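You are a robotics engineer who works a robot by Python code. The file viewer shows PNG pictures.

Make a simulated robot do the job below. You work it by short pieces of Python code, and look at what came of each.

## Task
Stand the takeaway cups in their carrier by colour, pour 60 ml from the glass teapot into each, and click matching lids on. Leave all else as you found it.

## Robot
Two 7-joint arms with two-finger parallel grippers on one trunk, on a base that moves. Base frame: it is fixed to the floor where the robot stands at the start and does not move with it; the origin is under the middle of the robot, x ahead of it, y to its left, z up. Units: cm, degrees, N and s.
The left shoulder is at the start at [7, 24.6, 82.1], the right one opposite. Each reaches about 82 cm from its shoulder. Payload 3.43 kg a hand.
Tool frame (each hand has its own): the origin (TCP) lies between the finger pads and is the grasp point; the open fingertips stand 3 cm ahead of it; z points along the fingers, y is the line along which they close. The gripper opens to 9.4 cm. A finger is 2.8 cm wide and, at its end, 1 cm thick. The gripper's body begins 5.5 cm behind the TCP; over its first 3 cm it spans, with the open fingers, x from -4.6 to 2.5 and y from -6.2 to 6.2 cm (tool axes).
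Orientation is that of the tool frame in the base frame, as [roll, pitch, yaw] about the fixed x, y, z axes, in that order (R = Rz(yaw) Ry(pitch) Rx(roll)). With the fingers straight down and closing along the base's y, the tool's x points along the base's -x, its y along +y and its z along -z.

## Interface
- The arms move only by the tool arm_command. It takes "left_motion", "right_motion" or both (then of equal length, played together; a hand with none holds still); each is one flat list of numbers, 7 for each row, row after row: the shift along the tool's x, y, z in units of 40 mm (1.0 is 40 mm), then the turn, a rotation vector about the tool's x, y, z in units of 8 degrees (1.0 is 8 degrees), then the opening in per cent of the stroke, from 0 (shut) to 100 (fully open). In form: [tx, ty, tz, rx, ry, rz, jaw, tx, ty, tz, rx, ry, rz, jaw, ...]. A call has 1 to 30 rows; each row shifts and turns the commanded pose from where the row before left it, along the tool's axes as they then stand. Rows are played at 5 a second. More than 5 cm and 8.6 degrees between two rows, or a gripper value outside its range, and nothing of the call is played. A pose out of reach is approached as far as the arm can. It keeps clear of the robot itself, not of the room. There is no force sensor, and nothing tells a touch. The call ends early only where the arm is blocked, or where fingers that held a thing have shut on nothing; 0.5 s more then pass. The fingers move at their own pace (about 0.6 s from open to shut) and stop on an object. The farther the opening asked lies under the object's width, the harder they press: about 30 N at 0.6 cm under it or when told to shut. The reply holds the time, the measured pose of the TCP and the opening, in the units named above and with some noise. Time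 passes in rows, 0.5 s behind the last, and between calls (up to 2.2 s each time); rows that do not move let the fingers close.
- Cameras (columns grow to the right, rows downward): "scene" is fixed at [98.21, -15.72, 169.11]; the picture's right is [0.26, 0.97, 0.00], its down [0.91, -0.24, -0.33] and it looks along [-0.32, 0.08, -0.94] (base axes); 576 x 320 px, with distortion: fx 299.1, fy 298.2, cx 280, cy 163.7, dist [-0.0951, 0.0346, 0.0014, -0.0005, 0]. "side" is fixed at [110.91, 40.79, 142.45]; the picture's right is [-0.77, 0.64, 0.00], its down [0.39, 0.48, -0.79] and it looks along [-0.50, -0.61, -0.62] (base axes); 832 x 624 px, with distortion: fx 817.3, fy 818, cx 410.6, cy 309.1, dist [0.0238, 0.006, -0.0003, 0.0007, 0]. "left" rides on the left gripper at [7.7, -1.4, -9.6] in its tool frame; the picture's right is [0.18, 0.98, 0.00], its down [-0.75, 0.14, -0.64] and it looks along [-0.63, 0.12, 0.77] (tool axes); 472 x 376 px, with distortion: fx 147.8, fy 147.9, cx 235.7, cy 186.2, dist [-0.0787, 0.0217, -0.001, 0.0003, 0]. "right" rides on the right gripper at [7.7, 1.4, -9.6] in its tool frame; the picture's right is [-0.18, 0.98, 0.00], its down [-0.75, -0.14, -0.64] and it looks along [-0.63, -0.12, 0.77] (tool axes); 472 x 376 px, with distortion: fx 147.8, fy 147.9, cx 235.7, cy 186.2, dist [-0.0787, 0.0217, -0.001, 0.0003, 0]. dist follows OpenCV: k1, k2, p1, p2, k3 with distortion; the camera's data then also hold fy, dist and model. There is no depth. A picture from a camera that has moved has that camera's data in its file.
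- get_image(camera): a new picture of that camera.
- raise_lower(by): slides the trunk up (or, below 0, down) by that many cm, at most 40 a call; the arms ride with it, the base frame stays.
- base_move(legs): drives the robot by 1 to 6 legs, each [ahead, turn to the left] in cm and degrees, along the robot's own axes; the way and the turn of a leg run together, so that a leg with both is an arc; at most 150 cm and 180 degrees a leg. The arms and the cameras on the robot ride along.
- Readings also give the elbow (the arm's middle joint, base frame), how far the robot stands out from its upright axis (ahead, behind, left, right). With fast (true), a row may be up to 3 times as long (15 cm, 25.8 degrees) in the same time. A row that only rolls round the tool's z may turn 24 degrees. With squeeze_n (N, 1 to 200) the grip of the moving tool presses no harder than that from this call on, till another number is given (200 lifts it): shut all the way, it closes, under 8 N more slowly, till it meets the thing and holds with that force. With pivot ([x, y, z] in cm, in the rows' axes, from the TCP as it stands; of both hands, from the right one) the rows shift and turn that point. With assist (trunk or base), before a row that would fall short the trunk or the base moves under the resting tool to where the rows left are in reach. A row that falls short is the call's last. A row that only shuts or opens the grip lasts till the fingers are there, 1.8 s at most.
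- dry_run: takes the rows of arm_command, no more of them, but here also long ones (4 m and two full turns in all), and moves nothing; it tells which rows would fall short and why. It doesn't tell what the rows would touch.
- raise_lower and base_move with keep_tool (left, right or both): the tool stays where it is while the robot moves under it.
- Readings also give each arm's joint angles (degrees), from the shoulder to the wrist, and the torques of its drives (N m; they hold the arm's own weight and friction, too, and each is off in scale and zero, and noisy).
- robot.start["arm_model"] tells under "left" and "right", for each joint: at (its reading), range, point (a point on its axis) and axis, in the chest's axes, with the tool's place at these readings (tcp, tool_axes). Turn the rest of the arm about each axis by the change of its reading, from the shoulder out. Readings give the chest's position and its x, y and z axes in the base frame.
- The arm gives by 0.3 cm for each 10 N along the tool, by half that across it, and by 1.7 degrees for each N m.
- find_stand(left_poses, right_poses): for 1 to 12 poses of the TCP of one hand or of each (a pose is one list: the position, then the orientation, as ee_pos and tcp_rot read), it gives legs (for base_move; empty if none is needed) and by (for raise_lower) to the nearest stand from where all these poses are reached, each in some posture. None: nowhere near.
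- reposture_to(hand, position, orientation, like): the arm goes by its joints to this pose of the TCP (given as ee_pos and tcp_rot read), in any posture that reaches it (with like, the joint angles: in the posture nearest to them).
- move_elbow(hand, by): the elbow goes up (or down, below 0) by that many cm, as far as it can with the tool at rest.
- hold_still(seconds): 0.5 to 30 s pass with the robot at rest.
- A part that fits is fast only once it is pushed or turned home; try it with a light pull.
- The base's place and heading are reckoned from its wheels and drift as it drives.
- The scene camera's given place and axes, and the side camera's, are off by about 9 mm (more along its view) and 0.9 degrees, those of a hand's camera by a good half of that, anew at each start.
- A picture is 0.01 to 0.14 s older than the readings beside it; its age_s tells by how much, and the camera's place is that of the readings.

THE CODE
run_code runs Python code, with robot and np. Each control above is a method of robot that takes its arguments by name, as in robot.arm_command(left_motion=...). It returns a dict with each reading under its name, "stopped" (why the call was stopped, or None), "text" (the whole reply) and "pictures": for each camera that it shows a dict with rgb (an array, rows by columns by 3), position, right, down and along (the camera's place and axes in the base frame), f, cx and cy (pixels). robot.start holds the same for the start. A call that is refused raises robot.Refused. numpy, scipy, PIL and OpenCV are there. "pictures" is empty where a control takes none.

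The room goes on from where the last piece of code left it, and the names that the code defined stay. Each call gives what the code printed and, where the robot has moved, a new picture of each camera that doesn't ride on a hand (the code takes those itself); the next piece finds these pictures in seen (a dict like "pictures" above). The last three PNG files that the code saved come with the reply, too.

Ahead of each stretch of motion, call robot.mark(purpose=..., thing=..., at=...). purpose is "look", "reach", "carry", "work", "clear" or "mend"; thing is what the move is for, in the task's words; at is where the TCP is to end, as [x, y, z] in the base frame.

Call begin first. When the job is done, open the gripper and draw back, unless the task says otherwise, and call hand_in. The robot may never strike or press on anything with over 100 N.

Request:
begin()

```text
The code runs in /workdir/runs/start0.
time: 0.0
left_ee_pos: [52.47, 14.67, 100.96]
left_tcp_rot: [179.9, 0.0, -180.0]
left_finger_gap: 9.37
left_joint angles: [153.1, -3.1, 16.6, 45.0, 48.0, -138.7, 67.7]
left_joint torques: [13.23, 2.24, 0.66, -6.71, -0.06, -0.01, -0.09]
left_elbow: [22.59, 22.08, 106.71]
right_ee_pos: [36.95, -20.89, 101.82]
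right_tcp_rot: [179.9, 0.1, -179.9]
right_finger_gap: 9.41
right_joint angles: [169.6, 36.1, 52.0, 88.4, 25.6, -145.4, 99.8]
right_joint torques: [8.3, -3.55, 5.11, -5.36, 0.05, 0.09, 0.04]
right_elbow: [13.34, -39.72, 106.09]
trunk travel left (down, up): [-40.1, 43.9]
robot x, y, heading: [0.37, -0.12, -0.2]
stands out: [58.2, 27.2, 30.9, 47.8]
chest position: [0.03, 0.01, 82.11]
chest axes: [[1.0, 0.0, -0.0001], [0.0, 1.0, 0.0001], [0.0001, -0.0001, 1.0]]
at 0 s; pictures: scene, side
```

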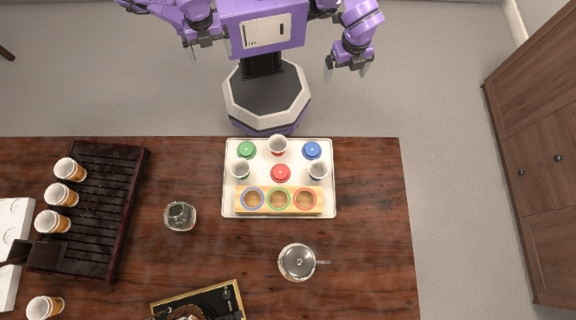

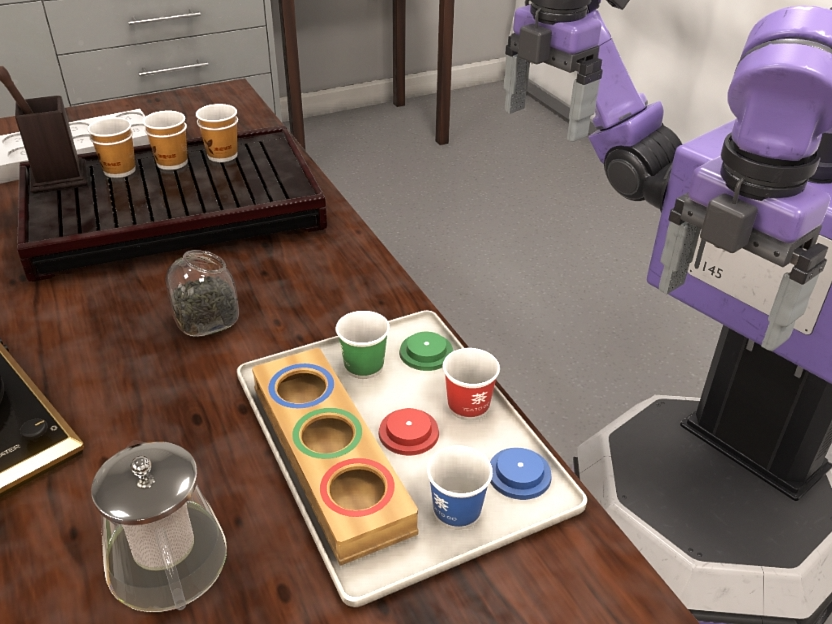

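```python
import numpy as np, cv2, os
from PIL import Image
print(robot.start.keys())
print(robot.start['arm_model'])
P={}
for c in ['scene','side','left','right']:
    r=robot.get_image(camera=c)
    P[c]=r['pictures'][c]
    print(c,{k:v for k,v in P[c].items() if k!='rgb'})
def save(img,name,s=1,box=None):
    im=Image.fromarray(np.asarray(img).astype(np.uint8))
    if box: im=im.crop(box)
    if s!=1: im=im.resize((int(im.width*s),int(im.height*s)),Image.BICUBIC)
    im.save(name)
save(P['scene']['rgb'],'a.png',6,(190,110,370,300))
save(P['left']['rgb'],'b.png',2)
save(P['right']['rgb'],'c.png',2)
print(r['text'])
```

```text
dict_keys(['stopped', 'text', 'time', 'left_ee_pos', 'left_tcp_rot', 'left_finger_gap', 'left_joint angles', 'left_joint torques', 'left_elbow', 'right_ee_pos', 'right_tcp_rot', 'right_finger_gap', 'right_joint angles', 'right_joint torques', 'right_elbow', 'trunk travel left (down, up)', 'robot x, y, heading', 'stands out', 'chest position', 'chest axes', 'pictures', 'arm_model'])
{'left': {'at': [153.12, -3.13, 16.59, 45.02, 48.03, -138.7, 67.65], 'range': [[-66.0, 170.0], [-23.0, 147.0], [-147.0, 147.0], [2.0, 144.0], [-164.0, 164.0], [-164.0, 164.0], [-172.0, 172.0]], 'point': [[6.99, 17.71, 0.01], [6.99, 24.63, 0.01], [10.91, 24.16, 7.74], [22.57, 22.21, 24.47], [31.57, 20.12, 30.63], [52.47, 14.66, 37.76], [52.47, 14.66, 32.26]], 'axis': [[0.0, -1.0, 0.0001], [-0.892, 0.0, 0.452], [-0.4513, 0.0545, -0.8907], [0.2783, 0.9569, -0.0825], [-0.9187, 0.2402, -0.3134], [-0.801, -0.3291, 0.5], [-0.0002, 0.0001, 1.0]], 'slides': [False, False, False, False, False, False, False], 'tcp': [52.47, 14.66, 18.76], 'tool_axes': [[-1.0, 0.0001, -0.0002], [0.0001, 1.0, -0.0001], [0.0002, -0.0001, -1.0]]}, 'right': {'at': [169.6, 36.1, 51.99, 88.36, 25.59,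 -145.44, 99.78], 'range': [[-66.0, 170.0], [-23.0, 147.0], [-147.0, 147.0], [2.0, 144.0], [-164.0, 164.0], [-164.0, 164.0], [-172.0, 172.0]], 'point': [[6.99, -17.7, 0.01], [6.99, -24.62, 0.01], [8.26, -29.74, 6.91], [13.26, -39.79, 24.05], [21.05, -34.96, 30.31], [36.82, -20.87, 38.69], [36.83, -20.88, 33.19]], 'axis': [[0.0, -1.0, 0.0001], [0.9836, 0.0, -0.1804], [0.1458, -0.5892, 0.7948], [-0.7095, 0.4976, 0.499], [0.6933, 0.6195, 0.3682], [0.8538, 0.1483, -0.499], [0.0014, -0.0002, -1.0]], 'slides': [False, False, False, False, False, False, False], 'tcp': [36.85, -20.88, 19.69], 'tool_axes': [[-1.0, -0.0017, -0.0014], [-0.0017, 1.0, -0.0002], [0.0014, -0.0002, -1.0]]}}
scene {'position': array([ 98.21, -15.72, 169.11]), 'right': array([0.2564, 0.9666, 0.    ]), 'down': array([ 0.9122, -0.242 , -0.3307]), 'along': array([-0.3197,  0.0848, -0.9437]), 'f': 299.1, 'cx': 280.0, 'cy': 163.7, 'fy': 298.2, 'dist': array([-0.0951,  0.0346,  0.0014, -0.0005,  0.    ]), 'model': 'radial', 'age_s': 0.117}
side {'position': array([110.91,  40.79, 142.45]), 'right': array([-0.7725,  0.635 ,  0.    ]), 'down': array([ 0.3924,  0.4774, -0.7862]), 'along': array([-0.4992, -0.6074, -0.6179]), 'f': 817.3, 'cx': 410.6, 'cy': 309.1, 'fy': 818.0, 'dist': array([ 0.0238,  0.006 , -0.0003,  0.0007,  0.    ]), 'model': 'radial', 'age_s': 0.128}
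left {'position': array([ 44.88,  13.3 , 110.46]), 'right': array([-0.1836,  0.983 ,  0.0017]), 'down': array([0.754 , 0.1397, 0.6418]), 'along': array([ 0.6306,  0.1192, -0.7669]), 'f': 147.8, 'cx': 235.7, 'cy': 186.2, 'fy': 147.9, 'dist': array([-0.0787,  0.0217, -0.001 ,  0.0003,  0.    ]), 'model': 'radial', 'age_s': 0.116}
right {'position': array([ 29.26, -19.59, 111.36]), 'right': array([ 1.821e-01,  9.833e-01, -2.000e-04]), 'down': array([ 0.7524, -0.1391,  0.6439]), 'along': array([ 0.633 , -0.1174, -0.7652]), 'f': 147.8, 'cx': 235.7, 'cy': 186.2, 'fy': 147.9, 'dist': array([-0.0787,  0.0217, -0.001 ,  0.0003,  0.    ]), 'model': 'radial', 'age_s': 0.115}
taken
at 0 s; pictures: a.png, b.png, c.png
```

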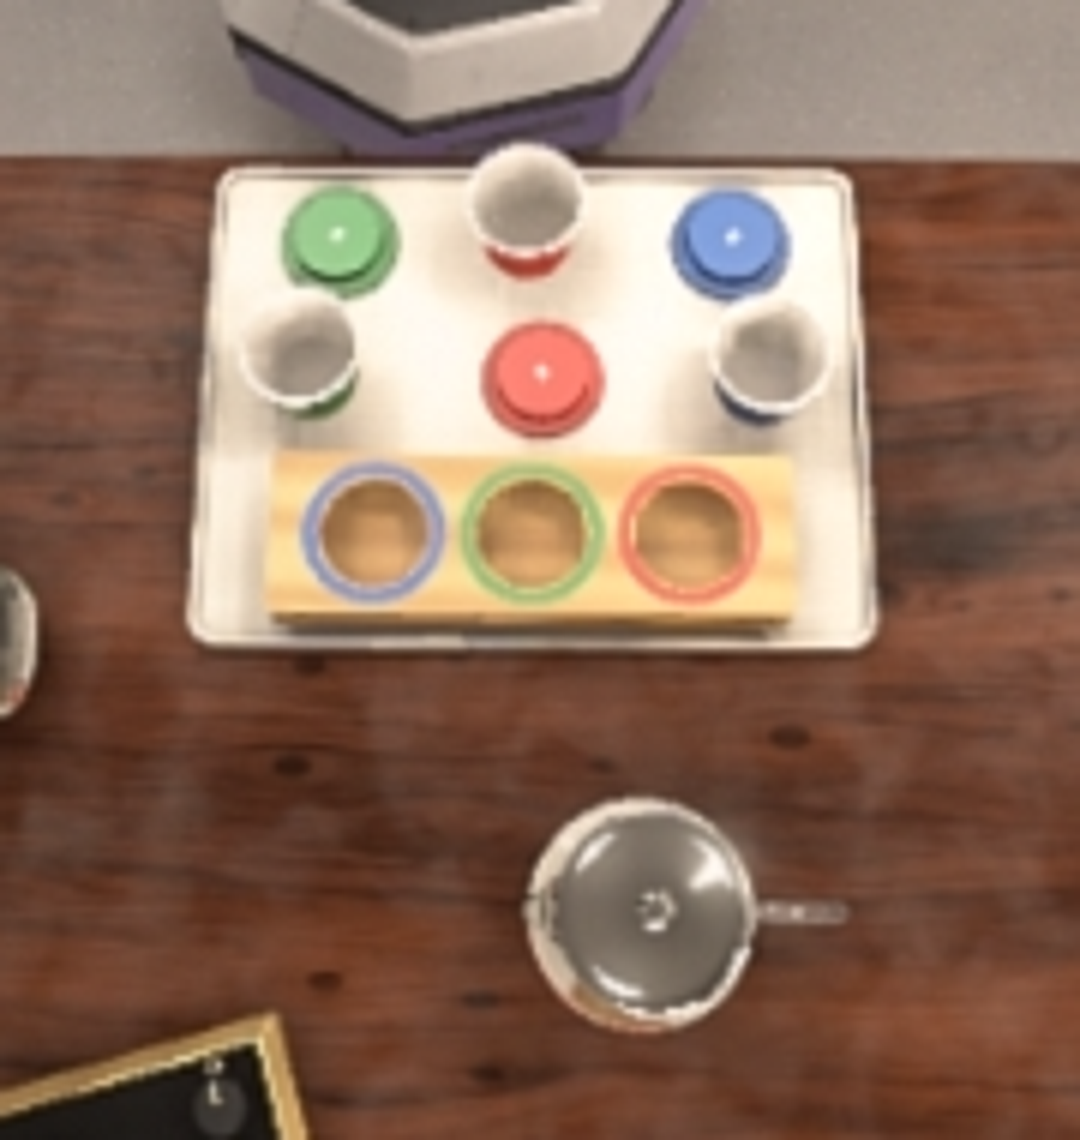

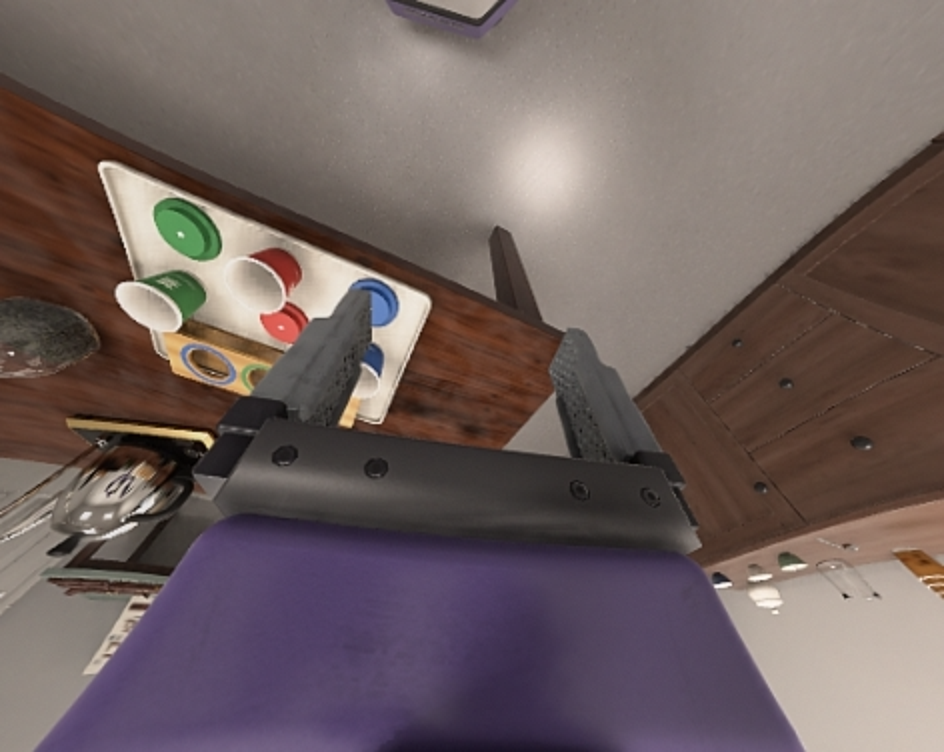

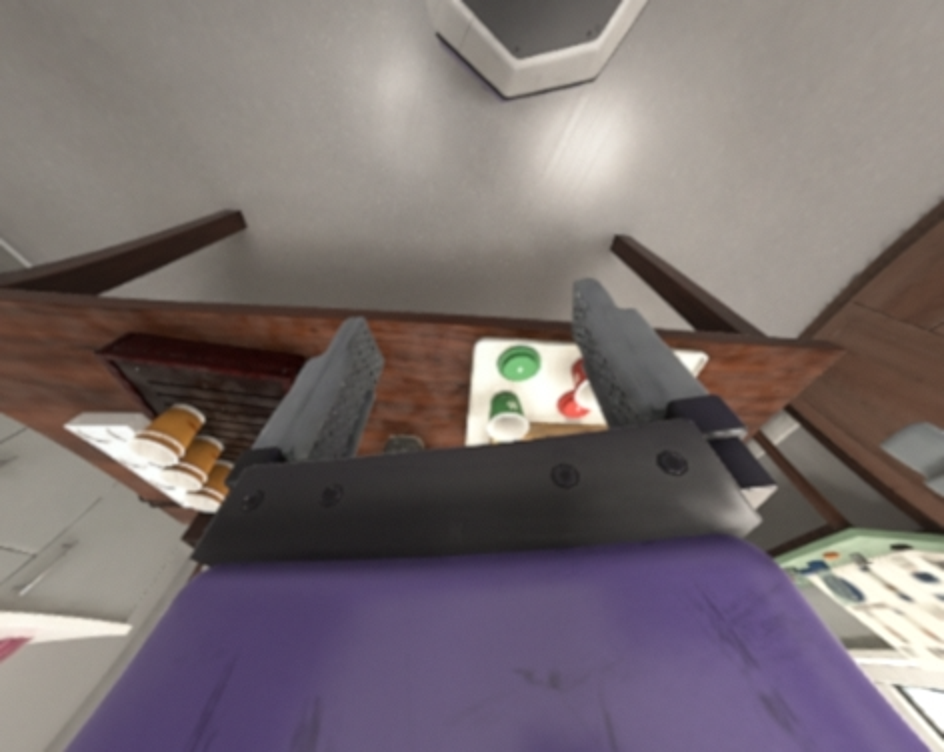

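```python
def avg(c,n=8):
    ims=[];
    for i in range(n):
        p=robot.get_image(camera=c)['pictures'][c]
        ims.append(p['rgb'].astype(float))
    p=dict(p); p['rgb']=np.mean(ims,0).round().astype(np.uint8)
    return p
P0={c:avg(c) for c in ['scene','side','left','right']}
save(P0['side']['rgb'],'a.png',5,(60,420,260,624))
save(P0['side']['rgb'],'b.png',3,(230,295,600,615))
save(P0['left']['rgb'],'c.png',5,(0,60,240,300))
```

```text
at 0 s; pictures: a.png, b.png, c.png
```

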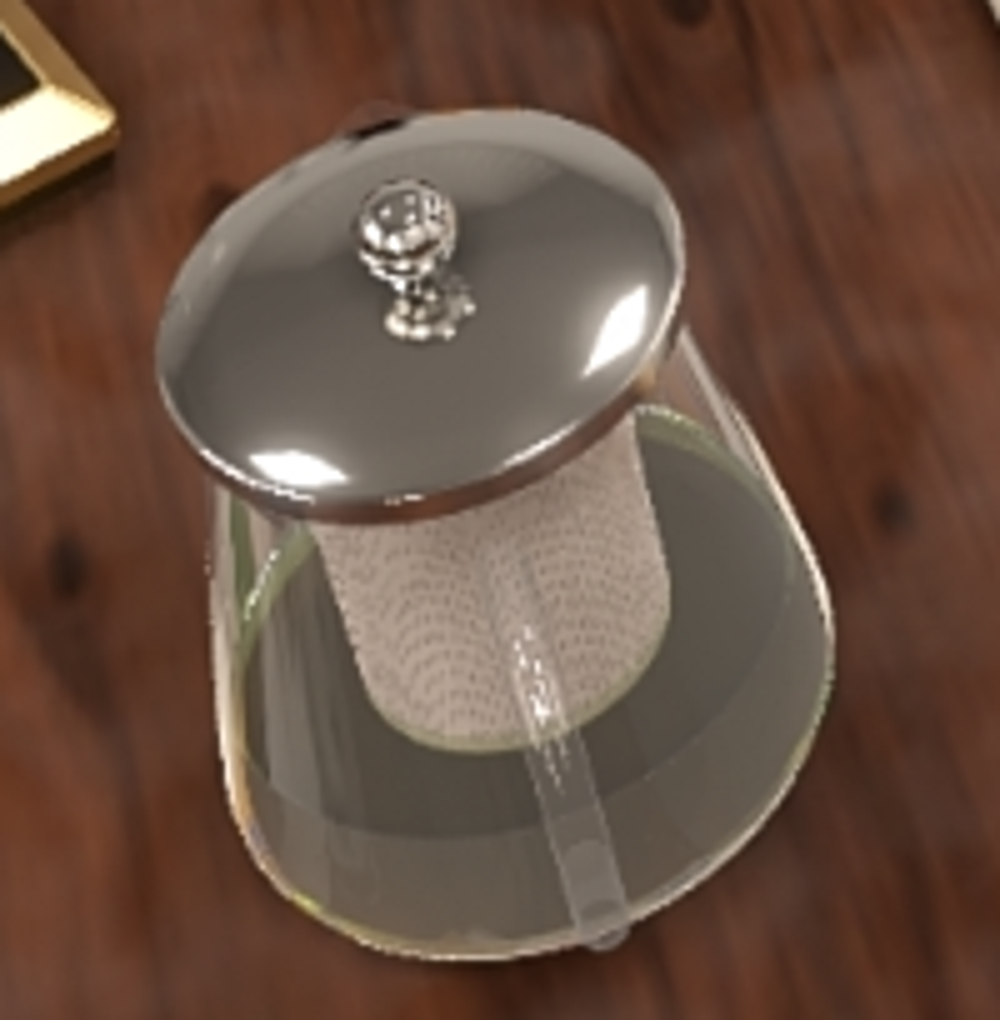

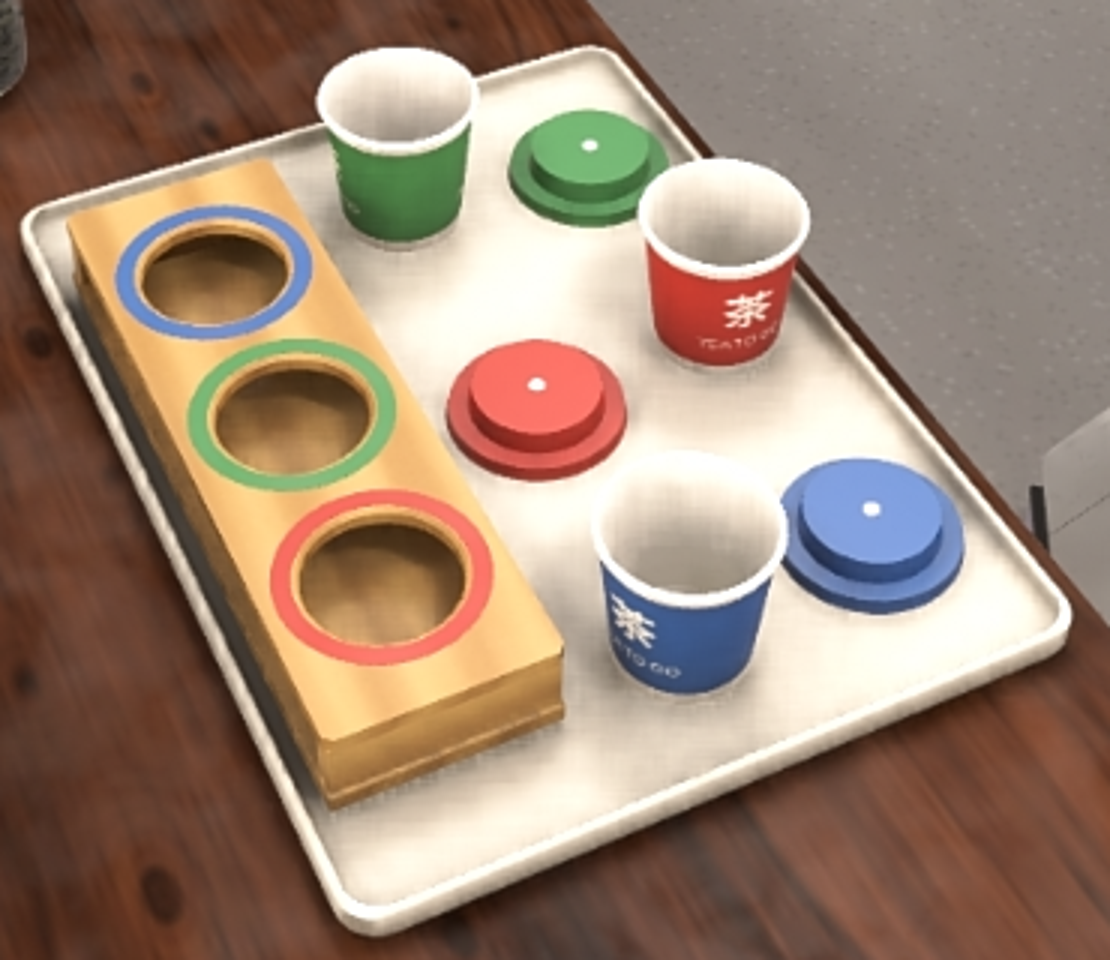

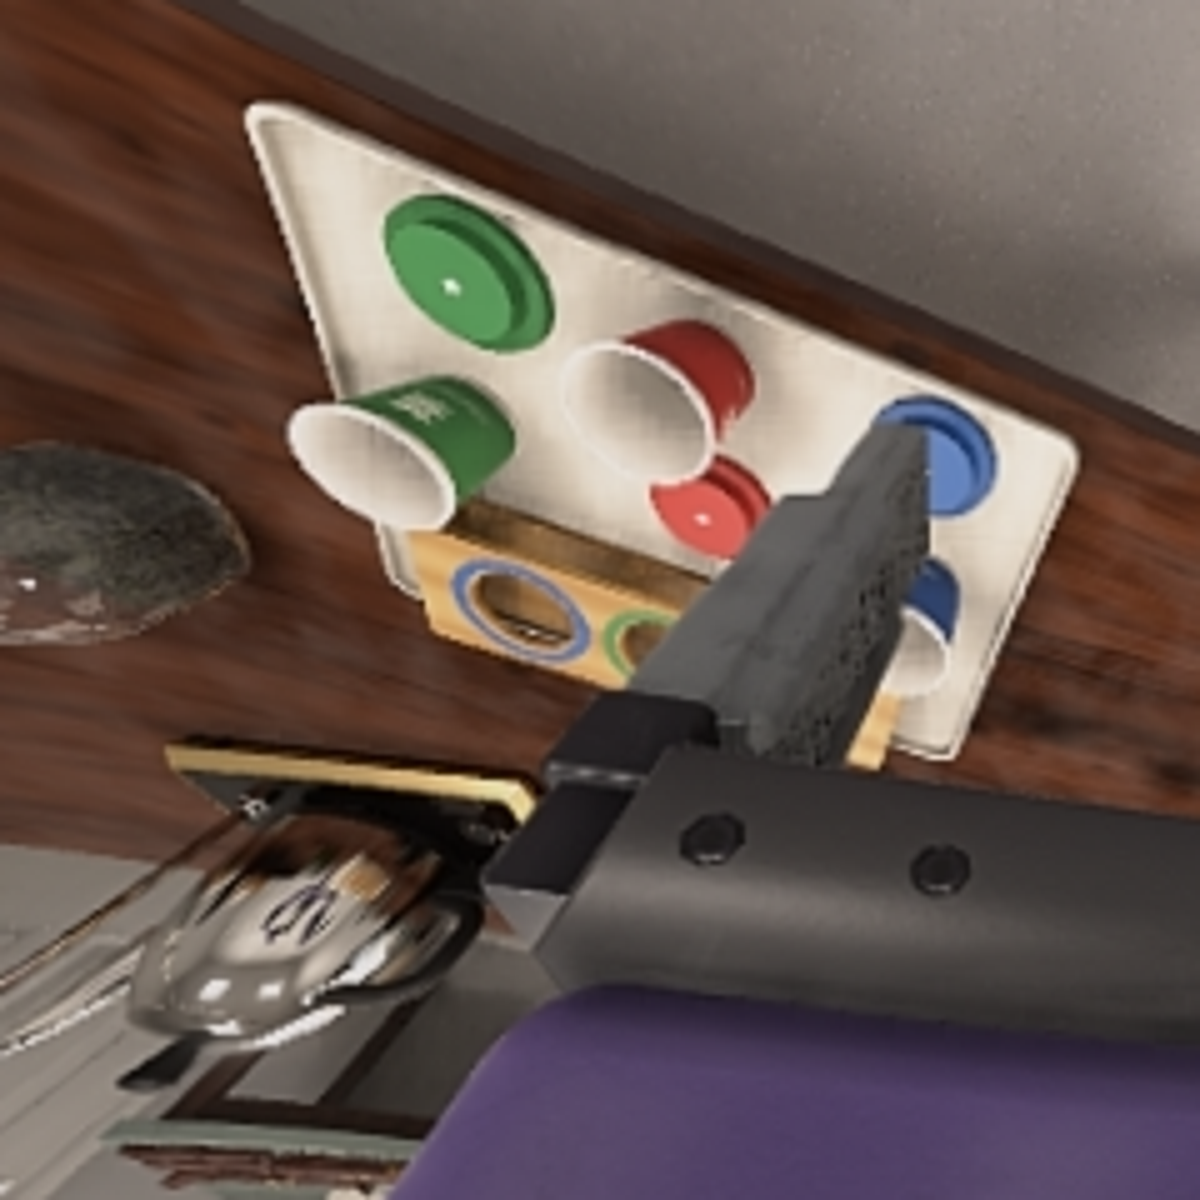

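```python
from scipy.spatial.transform import Rotation as Rot
from scipy.optimize import least_squares
def camR(p): 
    R=np.array([p['right'],p['down'],p['along']],float)
    u,s,vt=np.linalg.svd(R); return u@vt
def Kof(p): return np.array([[p['f'],0,p['cx']],[0,p['fy'],p['cy']],[0,0,1.]])
def proj(p,X):
    X=np.atleast_2d(np.asarray(X,float)); c=(X-p['position'])@camR(p).T
    x=c[:,0]/c[:,2]; y=c[:,1]/c[:,2]; k1,k2,p1,p2,k3=p['dist']; r2=x*x+y*y
    f=1+k1*r2+k2*r2*r2+k3*r2**3
    xd=x*f+2*p1*x*y+p2*(r2+2*x*x); yd=y*f+p1*(r2+2*y*y)+2*p2*x*y
    return np.c_[p['f']*xd+p['cx'],p['fy']*yd+p['cy']]
def ray(p,uv):
    uv=np.atleast_2d(np.asarray(uv,float))
    n=cv2.undistortPointsIter(uv.reshape(-1,1,2),Kof(p),np.array(p['dist'],float),None,None,(3,100,1e-9)).reshape(-1,2)
    d=np.c_[n,np.ones(len(n))]@camR(p); return d/np.linalg.norm(d,axis=1,keepdims=True)
def onz(p,uv,z):
    d=ray(p,uv); t=(z-p['position'][2])/d[:,2]; return np.squeeze(p['position']+d*t[:,None])
def tri(obs):
    A=np.zeros((3,3));b=np.zeros(3)
    for p,uv in obs:
        d=ray(p,uv)[0]; M=np.eye(3)-np.outer(d,d); A+=M; b+=M@p['position']
    X=np.linalg.solve(A,b)
    return X,[np.round(proj(p,X)[0]-uv,1) for p,uv in obs]
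def dot(p,uv,r=3):
    im=p['rgb'].astype(float).min(2); u,v=int(round(uv[0])),int(round(uv[1]))
    w=im[v-r:v+r+1,u-r:u+r+1]; w=np.clip(w-np.median(w)-0.15*(w.max()-np.median(w)),0,None)
    yy,xx=np.mgrid[v-r:v+r+1,u-r:u+r+1]; return np.array([(w*xx).sum(),(w*yy).sum()])/w.sum()
def unz(uv,s,o): return (np.array(uv,float)+0.5)/s-0.5+np.array(o[:2])
sc=lambda *uv: unz(uv,6,(190,110)); sd=lambda *uv: unz(uv,3,(230,295)); lf=lambda *uv: unz(uv,5,(0,60)); rt=lambda *uv: unz(uv,2,(0,0))
D={'g':{'scene':sc(338,235),'side':sd(589,145),'left':lf(452,287),'right':rt(520,369)},
   'r':{'scene':sc(542,373),'side':sd(537,384),'left':lf(703,518)},
   'b':{'scene':sc(733,236),'side':sd(871,509)}}
for k in D:
    for c in D[k]: D[k][c]=dot(P0[c],D[k][c],4 if c=='side' else 2)
    print(k,D[k]); print(tri([(P0[c],D[k][c]) for c in D[k]]), tri([(P0[c],D[k][c]) for c in ['scene','side']]))
print('knob',tri([(P0['scene'],sc(657,908)),(P0['side'],unz((407,228),5,(60,420)))]))
save(P0['right']['rgb'],'a.png',8,(220,150,370,240))
save(P0['side']['rgb'],'b.png',3,(480,0,832,370))
save(P0['scene']['rgb'],'c.png',5,(160,0,400,110))
```

```text
g {'scene': array([245.77653631, 148.54748603]), 'side': array([426.14077146, 342.94076449]), 'left': array([ 89.82758621, 116.80367075]), 'right': array([259.64827995, 184.42882562])}
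(array([ 59.15793609, -17.65175302,  76.12918933]), [array([-1.2,  2.1]), array([ 7.4, -2.4]), array([1.5, 1.1]), array([-0.2,  0.3])]) (array([ 59.6504436 , -17.35990619,  76.71830366]), [array([-0.3,  2.5]), array([ 6. , -3.2])])
r {'scene': array([279.78867287, 171.5443787 ]), 'side': array([408.49116261, 422.68980754]), 'left': array([140.06302521, 163.3592437 ])}
(array([69.88965889, -8.54816954, 76.25895226]), [array([-0.8,  1.8]), array([ 5.4, -2.6]), array([0.8, 0.4])]) (array([70.06781055, -8.37984623, 76.50115689]), [array([-0.2,  1.9]), array([ 5.1, -2.5])])
b {'scene': array([311.67040756, 148.98031108]), 'side': array([520.05740303, 464.15716657])}
(array([65.1291866 ,  3.88271005, 76.83102613]), [array([-0.2,  1.5]), array([ 4.4, -2.3])]) (array([65.1291866 ,  3.88271005, 76.83102613]), [array([-0.2,  1.5]), array([ 4.4, -2.3])])
knob (array([ 98.39348053, -10.60827309,  87.9770574 ]), [array([0.1, 1.7]), array([ 5. , -1.8])])
at 0 s; pictures: a.png, b.png, c.png
```

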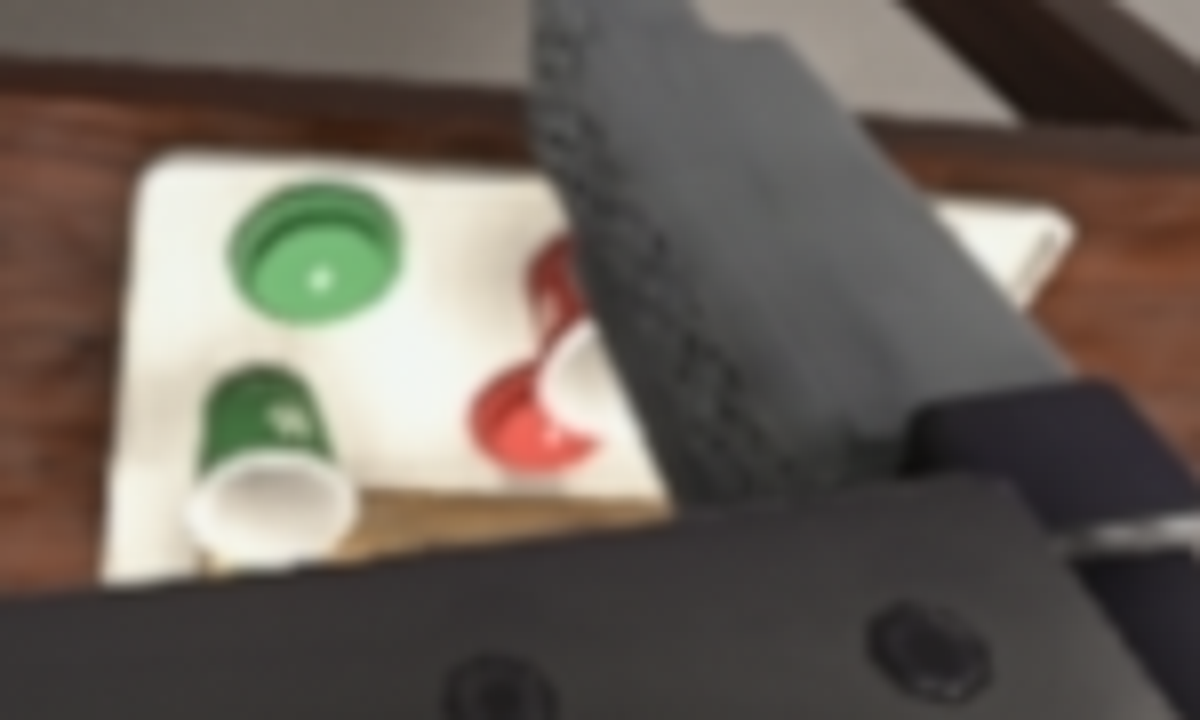

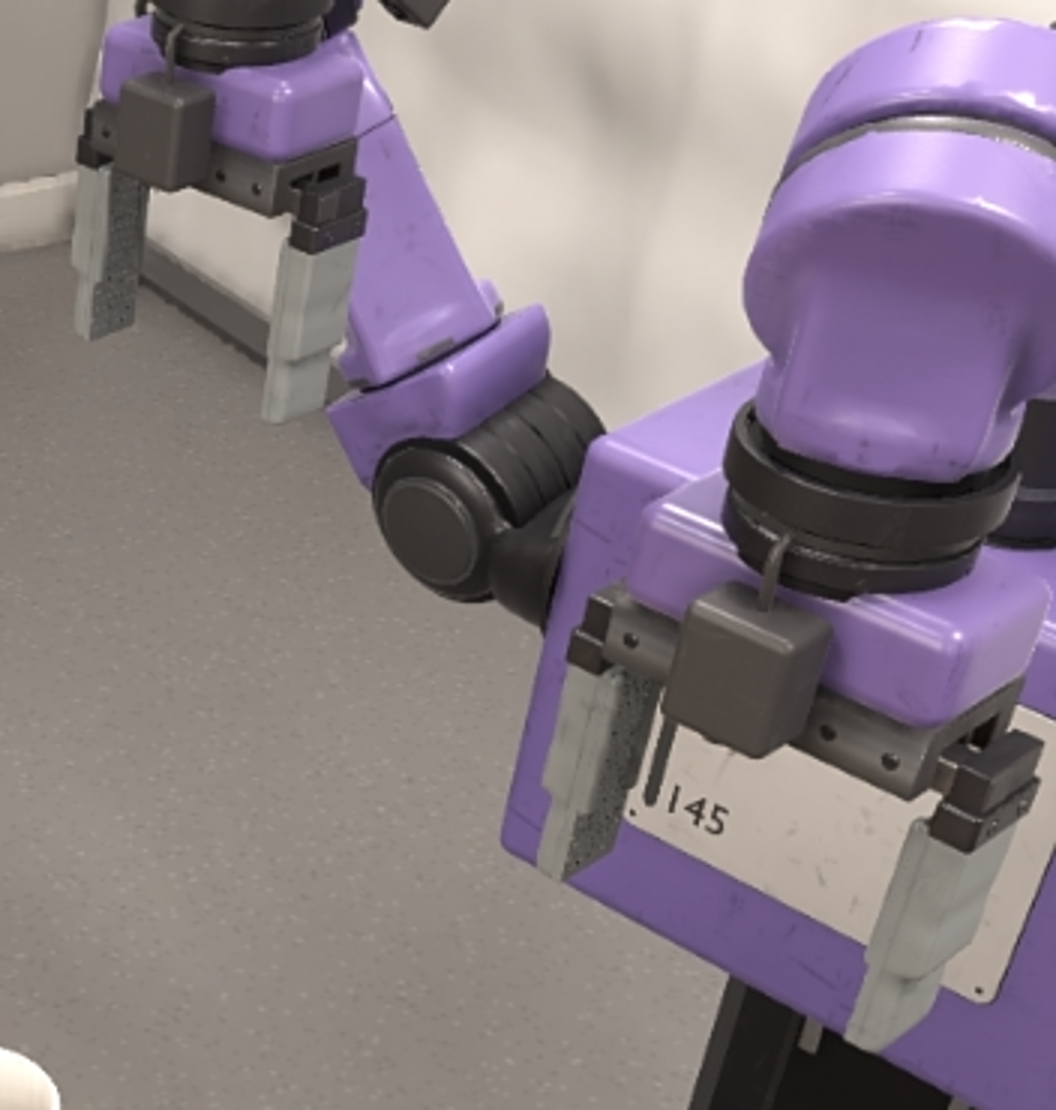

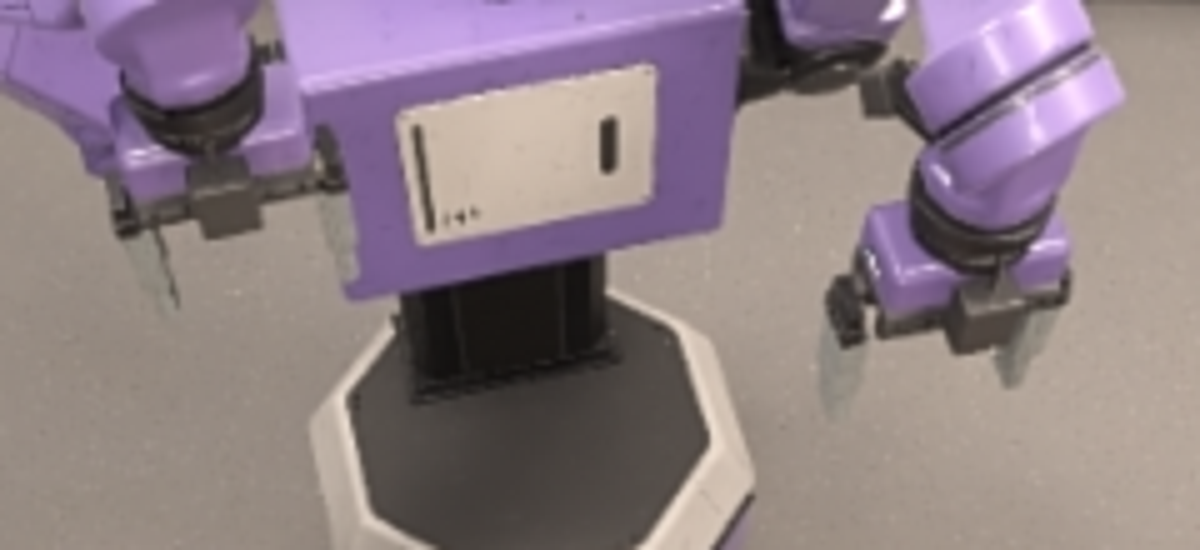

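```python
from PIL import ImageDraw
def RT(r,h): return np.array(r[h+'_ee_pos'],float), Rot.from_euler('xyz',r[h+'_tcp_rot'],degrees=True).as_matrix()
def view(p,box,s,pts=None,lines=None,name=None,grid=0,gain=None):
    a=p['rgb']
    if gain: a=np.clip((a.astype(float)-gain[0])*255/(gain[1]-gain[0]),0,255).astype(np.uint8)
    im=Image.fromarray(a).crop(box); im=im.resize((int(im.width*s),int(im.height*s)),Image.BICUBIC); d=ImageDraw.Draw(im)
    f=lambda X:(proj(p,X)-np.array(box[:2])+0.5)*s-0.5
    if pts is not None:
        for q in f(pts): d.ellipse([q[0]-2,q[1]-2,q[0]+2,q[1]+2],fill=(255,0,0))
    for L in (lines or []):
        d.line([tuple(q) for q in f(L)],fill=(0,255,255),width=1)
    if name: im.save(name)
    return im
def hcat(ims,name):
    W=sum(i.width for i in ims);H=max(i.height for i in ims);o=Image.new('RGB',(W,H));x=0
    for i in ims:o.paste(i,(x,0));x+=i.width
    o.save(name); return o
def tips(r,h):
    t,R=RT(r,h); g=r[h+'_finger_gap']/2
    return np.array([t+R@np.array([x,s*(g+y),3]) for s in(-1,1) for y in (0,1) for x in(-1.4,1.4)])
S=robot.start
T=np.r_[tips(S,'left'),tips(S,'right')]
hcat([view(P0['side'],(645,250,705,310),8,T),view(P0['side'],(750,305,810,365),8,T),view(P0['side'],(495,80,600,160),6,T)],'a.png')
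hcat([view(P0['left'],(140,130,220,220),8,T[:8]),view(P0['left'],(255,145,335,235),8,T[:8])],'b.png')
hcat([view(P0['right'],(140,145,220,235),8,T[8:]),view(P0['right'],(265,130,345,220),8,T[8:])],'c.png')
```

```text
at 0 s; pictures: a.png, b.png, c.png
```

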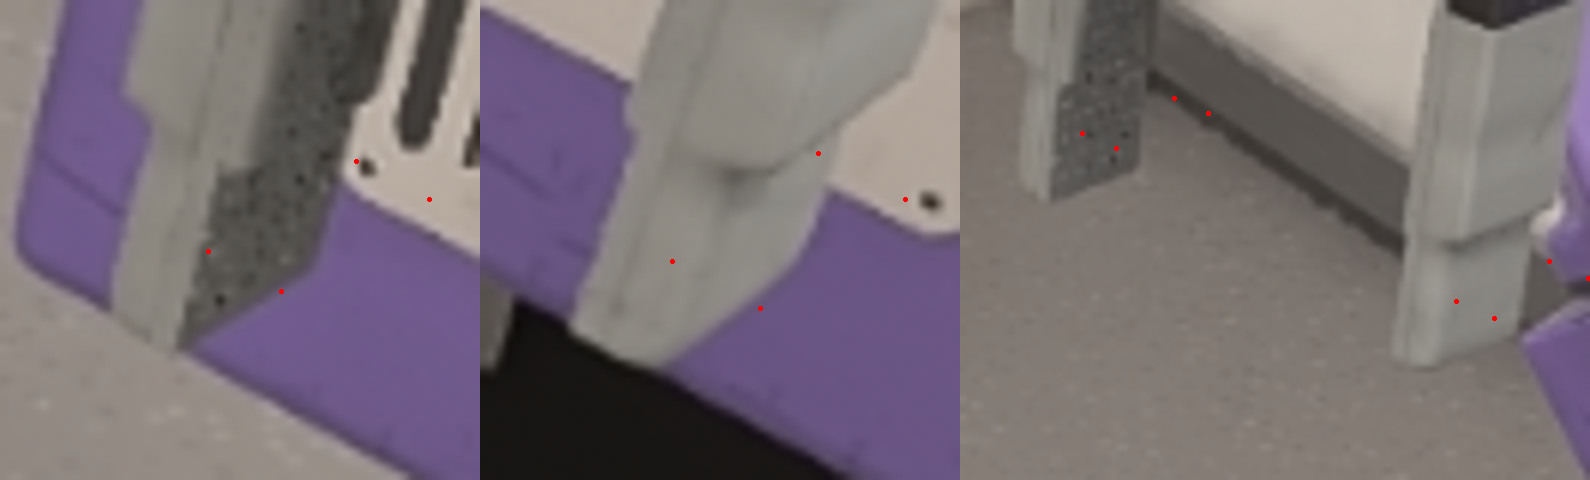

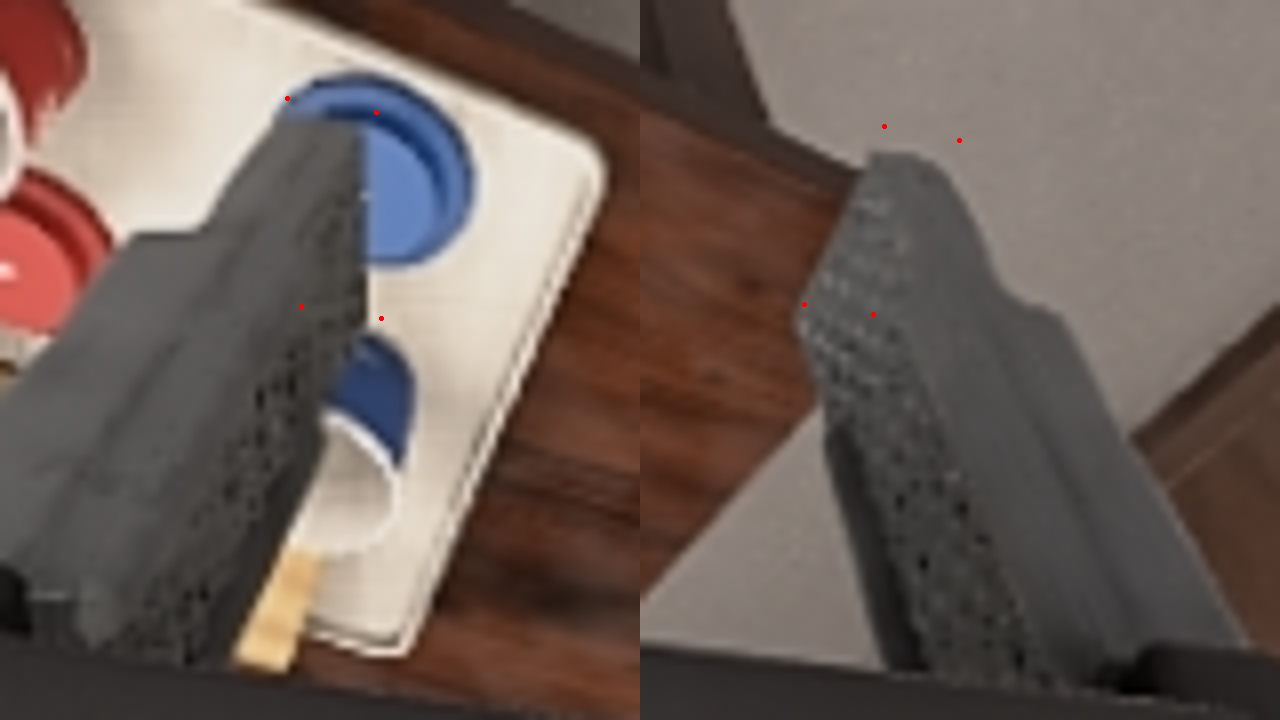

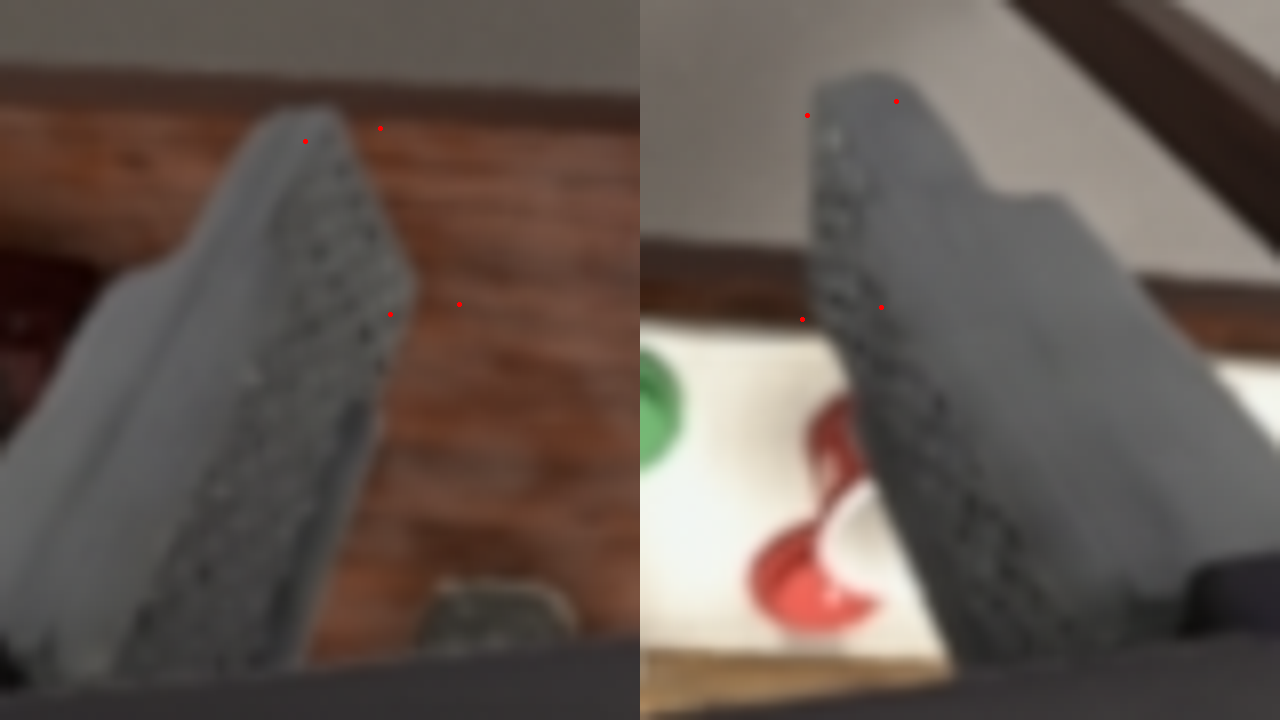

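```python
def snap(c,n=8):
    ims=[];ts={'left':[],'right':[]};Rs={'left':[],'right':[]};gs={'left':[],'right':[]};cp=[];cr=[]
    for i in range(n):
        r=robot.get_image(camera=c);p=r['pictures'][c]; ims.append(p['rgb'].astype(float)); cp.append(p['position']); cr.append(camR(p))
    p=dict(p); p['rgb']=np.mean(ims,0).round().astype(np.uint8); p['position']=np.mean(cp,0); R=Rot.from_matrix(cr).mean().as_matrix()
    p['right'],p['down'],p['along']=R; p['cam']=c; p['stand']=STAND; p['sd']=np.std(cp,0); p['keys']=list(r.keys())
    return p
STAND=0
PIC={c+'0':snap(c) for c in ['scene','side','left','right']}
print(PIC['left0']['sd'],PIC['left0']['keys'],PIC['left0']['position'])
PAR={};PRI={}
def par(n,v,s=None):
    PAR[n]=np.atleast_1d(np.array(v,float))
    if s is not None: PRI[n]=(PAR[n].copy(),np.array(s,float))
for c in ['scene','side']: par('c_'+c,np.zeros(6),[.5,.5,.8,.55,.55,.55])
for c in ['left','right']: par('c_'+c,np.zeros(6),[.3,.3,.45,.33,.33,.33])
def cor(p,Q=None):
    Q=PAR if Q is None else Q
    name=None
    if isinstance(p,str): name=p; p=PIC[p]
    e=Q['c_'+p['cam']]
    if name and 'n_'+name in Q: e=e+Q['n_'+name]
    R=camR(p); q=dict(p); pos=p['position']+e[:3]@R; R=Rot.from_rotvec(np.radians(e[3:])).as_matrix()@R
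    if p['cam'] in('left','right') and p['stand']>0:
        A,b=standT(p['stand'],Q); pos=A@pos+b; R=R@A.T
    q['position']=pos; q['right'],q['down'],q['along']=R; return q
def standT(k,Q=None):
    Q=PAR if Q is None else Q
    if k==0: return np.eye(3),np.zeros(3)
    e=Q['s%d'%k]; A=Rot.from_euler('z',e[2],degrees=True).as_matrix(); c=np.array([35,-8,0.]); return A,c-A@c+np.array([e[0],e[1],0])
OBS=[] # (pic, fn(Q)->X, uv, sigma)
EDG=[] # (pic, fn(Q)->(centre,R), uvs, sigma)
par('fw',1.3,.1)
def tipf(r,h,s,sx,stand=0):
    t,R=RT(r,h); g=r[h+'_finger_gap']/2
    def f(Q):
        A,b=standT(stand,Q); return A@(t+R@np.array([sx*Q['fw'][0],s*g,3]))+b
    return f
for pic,h,s,sx,uv,sc_,o in [('side0','left',-1,-1,(178,352),8,(645,250)),('side0','left',-1,1,(312,268),8,(645,250)),('side0','left',1,-1,(88,328),8,(750,305)),
  ('side0','right',-1,-1,(90,203),6,(495,80)),('side0','right',-1,1,(179,172),6,(495,80)),('side0','right',1,-1,(432,357),6,(495,80)),
  ('left0','left',-1,1,(360,125),8,(140,130)),('left0','left',-1,-1,(366,325),8,(140,130)),('left0','left',1,1,(232,150),8,(255,145)),('left0','left',1,-1,(157,318),8,(255,145)),
  ('right0','right',-1,1,(335,105),8,(140,145)),('right0','right',-1,-1,(416,278),8,(140,145)),('right0','right',1,1,(173,82),8,(265,130)),('right0','right',1,-1,(168,290),8,(265,130))]:
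    OBS.append((pic,tipf(S,h,s,sx),unz(uv,sc_,o),1.2 if pic=='side0' else .8))
par('zl',76.3)
for k,xy in [('g',(59.2,-17.6)),('r',(69.9,-8.5)),('b',(65,3.8))]:
    par('lid_'+k,xy)
    for c in D[k]: OBS.append((c+'0',(lambda Q,k=k:np.r_[Q['lid_'+k],Q['zl']]),D[k][c],.3))
OBS.append(('right0',(lambda Q:np.r_[Q['lid_r'],Q['zl']]),unz((553,436),8,(220,150)),.5))
par('zc',78)
cc={'c1':{'scene0':sc(272,455),'side0':sd(268,160)},'c2':{'scene0':sc(266,610),'side0':sd(68,216),'left0':lf(428,628)},'c3':{'scene0':sc(796,612),'side0':sd(322,741)},'c4':{'scene0':sc(791,458),'side0':sd(565,648)}}
for n,o in cc.items():
    X,_=tri([(PIC[a],b) for a,b in o.items()]); par(n,X[:2])
    for a,b in o.items(): OBS.append((a,(lambda Q,n=n:np.r_[Q[n],Q['zc']]),b,.8))
par('knob',[98.4,-10.6,88])
OBS.append(('scene0',lambda Q:Q['knob'],sc(657,908),.5));OBS.append(('side0',lambda Q:Q['knob'],unz((407,228),5,(60,420)),.6))
def circ(c,R,a0=0,a1=360,n=73):
    a=np.radians(np.linspace(a0,a1,n)); return np.c_[c[0]+R*np.cos(a),c[1]+R*np.sin(a),np.full(n,c[2])]
def edge_res(p,c,R,uv):
    X=np.atleast_2d(onz(p,uv,c[2])); d=X-c; n=d/np.linalg.norm(d,axis=1,keepdims=True); Y=c+n*R
    t=np.c_[-n[:,1],n[:,0],n[:,2]]; a=proj(p,Y); tt=proj(p,Y+t*.01)-a; tt/=np.linalg.norm(tt,axis=1,keepdims=True)
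    e=uv-a; return e[:,0]*tt[:,1]-e[:,1]*tt[:,0]
def solve(free=None,verbose=True):
    names=list(PAR) if free is None else free; idx=np.cumsum([0]+[len(PAR[n]) for n in names])
    def unp(x):
        Q=dict(PAR); Q.update({n:x[idx[i]:idx[i+1]] for i,n in enumerate(names)}); return Q
    def res(x):
        Q=unp(x); C={}; out=[]
        for pic,f,uv,s in OBS:
            if pic not in C: C[pic]=cor(pic,Q)
            out.append((proj(C[pic],f(Q))[0]-uv)/s)
        for pic,f,uv,s in EDG:
            if pic not in C: C[pic]=cor(pic,Q)
            c,R=f(Q); out.append(edge_res(C[pic],c,R,uv)/s)
        for n,(m,s) in PRI.items(): out.append((Q[n]-m)/s)
        return np.concatenate(out)
    r=least_squares(res,np.concatenate([PAR[n] for n in names]),loss='soft_l1',f_scale=2,max_nfev=25,x_scale=1.0)
    PAR.update(unp(r.x)); sd_=np.sqrt(np.diag(np.linalg.pinv(r.jac.T@r.jac)))
    if verbose:
        print('cost',r.cost,len(r.fun))
        for i,n in enumerate(names):
            if not n.startswith('n_'): print(n,np.round(PAR[n],2),'+-',np.round(sd_[idx[i]:idx[i+1]],2))
np.set_printoptions(suppress=True,precision=3,linewidth=170)
solve()
for pic,f,uv,s in OBS: print(pic,np.round(proj(cor(pic),f(PAR))[0]-uv,1),end='; ')
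```

```text
[0.00000000e+00 1.77635684e-15 1.42108547e-14] ['stopped', 'text', 'taken', 'pictures'] [ 44.88  13.3  110.46]
cost 11.81331124170369 95
c_scene [-0.09 -0.05 -0.08 -0.08  0.12  0.78] +- [0.44 0.43 0.42 0.26 0.26 0.31]
c_side [ 0.04 -0.21 -0.33 -0.42 -0.71 -0.03] +- [0.36 0.3  0.33 0.18 0.21 0.2 ]
c_left [ 0.23 -0.11  0.08 -0.25  0.2   0.64] +- [0.07 0.08 0.11 0.27 0.2  0.22]
c_right [ 0.22  0.16  0.89  0.12 -0.14  0.05] +- [0.08 0.08 0.11 0.24 0.25 0.26]
fw [1.32] +- [0.03]
zl [76.86] +- [0.15]
lid_g [ 58.78 -17.48] +- [0.12 0.13]
lid_r [69.32 -8.34] +- [0.13 0.13]
lid_b [64.12  3.86] +- [0.14 0.1 ]
zc [78.97] +- [0.22]
c1 [ 70.97 -23.16] +- [0.19 0.23]
c2 [ 78.87 -25.35] +- [0.18 0.24]
c3 [85.61  0.76] +- [0.2  0.17]
c4 [77.52  2.87] +- [0.2  0.15]
knob [ 97.81 -10.42  88.61] +- [0.22 0.24 0.29]
side0 [0.4 0.4]; side0 [0.8 0.2]; side0 [-0.8 -0.8]; side0 [ 0.1 -0.3]; side0 [-0.3 -0.6]; side0 [-0.7 -0.4]; left0 [0.4 0.5]; left0 [ 0.2 -0.4]; left0 [-0. -0.]; left0 [-0.1 -0.3]; right0 [ 0.2 -0.1]; right0 [0.4 0.5]; right0 [-0.1 -0.1]; right0 [-0.2 -0.1]; scene0 [-0.1  0.2]; side0 [0.1 0.2]; left0 [-0.2  0.1]; right0 [-0. -0.]; scene0 [0.2 0. ]; side0 [-0.  -0.1]; left0 [ 0.  -0.1]; scene0 [-0.  -0.2]; side0 [-0.  0.]; right0 [0.1 0.2]; scene0 [ 0.4 -0.1]; side0 [-0.1 -0.2]; scene0 [-0.6 -0. ]; side0 [ 0.  -0.3]; left0 [0.9 0.2]; scene0 [-0.2  0.3]; side0 [0.1 0. ]; scene0 [-0.3 -0.5]; side0 [-0.1  0.2]; scene0 [0. 0.]; side0 [ 0. -0.];
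at 0 s; pictures: none, as the robot has not moved
```

```python
from scipy.ndimage import map_coordinates, gaussian_filter1d
def fitc(obs,c0,R0,fixz=None):
    def res(x):
        c=np.r_[x[:2],fixz if fixz is not None else x[3]]
        return np.concatenate([edge_res(cor(p),c,x[2],np.array(uv)) for p,uv in obs])
    r=least_squares(res,np.r_[c0[:2],R0] if fixz is not None else np.r_[c0[:2],R0,c0[2]],loss='soft_l1'); return np.round(r.x,2),np.round(np.std(r.fun),2)
L=lambda f,*a:[f(*q) for q in a]
rim={'g':[('side0',L(sd,(316,102),(398,46),(481,97),(400,156),(345,143),(455,138),(345,62),(450,58))),('scene0',L(sc,(241,352),(300,414),(358,372))),('left0',L(lf,(287,432),(325,402),(400,425),(455,500),(420,533),(350,511)))],
     'r':[('side0',L(sd,(637,215),(723,158),(811,218),(725,280),(665,263),(785,262),(780,174),(665,172))),('scene0',L(sc,(527,141),(527,258),(486,158),(568,158))),('left0',L(lf,(625,342),(685,375),(717,435),(690,481)))],
     'b':[('side0',L(sd,(591,530),(789,528),(690,609),(625,590),(760,587),(775,488))),('scene0',L(sc,(712,380),(770,418),(735,406))),('left0',L(lf,(915,606),(950,650)))]}
for k in rim: print('rim',k,fitc(rim[k],np.array({'g':(65,-21,82),'r':(61,-7,82),'b':(71,3,82)}[k]),3.1))
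bot={'g':[('side0',L(sd,(350,220),(400,242),(450,224))),('scene0',L(sc,(320,418),(345,405))),('left0',L(lf,(445,375),(495,395),(515,435)))],
     'r':[('side0',L(sd,(662,342),(715,366),(768,348))),('scene0',L(sc,(527,278),(497,268),(557,268))),('left0',L(lf,(685,320),(735,342),(755,385)))],
     'b':[('side0',L(sd,(620,665),(683,694),(745,665))),('scene0',L(sc,(755,425),(728,413))),('left0',L(lf,(945,570),(960,600)))]}
for k in bot: print('bot',k,fitc(bot[k],np.array({'g':(65,-21,75),'r':(61,-7,75),'b':(71,3,75)}[k]),2.3))
ring={'b':[('side0',L(sd,(116,280),(222,204),(312,265),(205,340),(150,228),(280,312))),('scene0',L(sc,(302,533),(375,461),(446,533),(373,604)))],
      'g':[('side0',L(sd,(188,420),(300,338),(396,405),(285,491))),('scene0',L(sc,(460,533),(532,462),(605,533),(532,605)))],
      'r':[('side0',L(sd,(271,582),(388,489),(493,572),(378,665))),('scene0',L(sc,(618,533),(688,463),(763,533),(690,606)))]}
for k in ring: print('ring',k,fitc(ring[k],np.array({'b':(76,-19,79),'g':(78,-11,79),'r':(80,-3,79)}[k]),3.6))
tp=lambda *uv: unz(uv,5,(60,420))
potlid=[('side0',L(tp,(157,350),(200,230),(330,140),(500,108),(620,145),(686,250),(640,375),(500,470),(330,503),(215,465))),('scene0',L(sc,(655,808),(755,908),(655,1010),(553,908),(583,836),(727,836),(727,980),(583,980)))]
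print('potlid',fitc(potlid,np.array([97.8,-10.4,85]),4.5))
potbody=[('side0',L(tp,(235,810),(290,900),(460,960),(620,925),(760,820),(835,660))),('scene0',L(sc,(528,915),(640,797),(640,1033),(560,832),(560,997)))]
print('potbody',fitc(potbody,np.array([97.8,-10.4,76]),5.5))
for z in (76,77,78): print('tea',z,fitc([('side0',L(tp,(250,770),(330,825),(450,838),(600,808),(720,725),(790,600),(700,460),(270,600)))],np.array([97.8,-10.4,76]),5.5,fixz=z))
# table knots
print('knot',tri([(cor('scene0'),sc(790,737)),(cor('side0'),sd(160,895))]))
print('tray corner',tri([(cor('scene0'),sc(872,642)),(cor('side0'),sd(365,920)),(cor('left0'),lf(950,757))]))
view(PIC['scene0'],(270,235,340,290),16,name='a.png')
view(PIC['side0'],(110,430,200,480),12,name='b.png',gain=(20,160))
view(PIC['side0'],(140,505,210,620),9,name='c.png',gain=(50,200))
```

```text
rim g (array([ 66.34, -20.5 ,   3.33,  81.34]), np.float64(0.49))
rim r (array([61.2 , -7.15,  3.32, 81.38]), np.float64(0.42))
rim b (array([72.37,  3.  ,  3.34, 81.17]), np.float64(0.75))
bot g (array([ 66.21, -20.63,   2.34,  75.63]), np.float64(0.33))
bot r (array([61.22, -7.14,  2.4 , 75.93]), np.float64(0.17))
bot b (array([72.59,  3.17,  2.46, 76.07]), np.float64(0.29))
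ring b (array([ 76.33, -18.99,   3.67,  79.15]), np.float64(0.47))
ring g (array([ 78.3 , -11.12,   3.69,  79.12]), np.float64(0.11))
ring r (array([80.25, -3.26,  3.69, 79.08]), np.float64(0.2))
potlid (array([ 97.84, -10.42,   4.46,  86.9 ]), np.float64(0.49))
potbody (array([ 97.84, -10.45,   5.64,  75.4 ]), np.float64(0.28))
tea 76 (array([ 97.62, -11.67,   4.93]), np.float64(2.04))
tea 77 (array([ 97.82, -10.89,   4.86]), np.float64(2.04))
tea 78 (array([ 98.02, -10.1 ,   4.78]), np.float64(2.04))
knot (array([91.157, -0.538, 74.671]), [array([ 0., -0.]), array([-0.,  0.])])
tray corner (array([87.401,  4.82 , 75.919]), [array([-0.2, -0.6]), array([-2.5,  0.4]), array([0.3, 0. ])])
at 0 s; pictures: a.png, b.png, c.png
```

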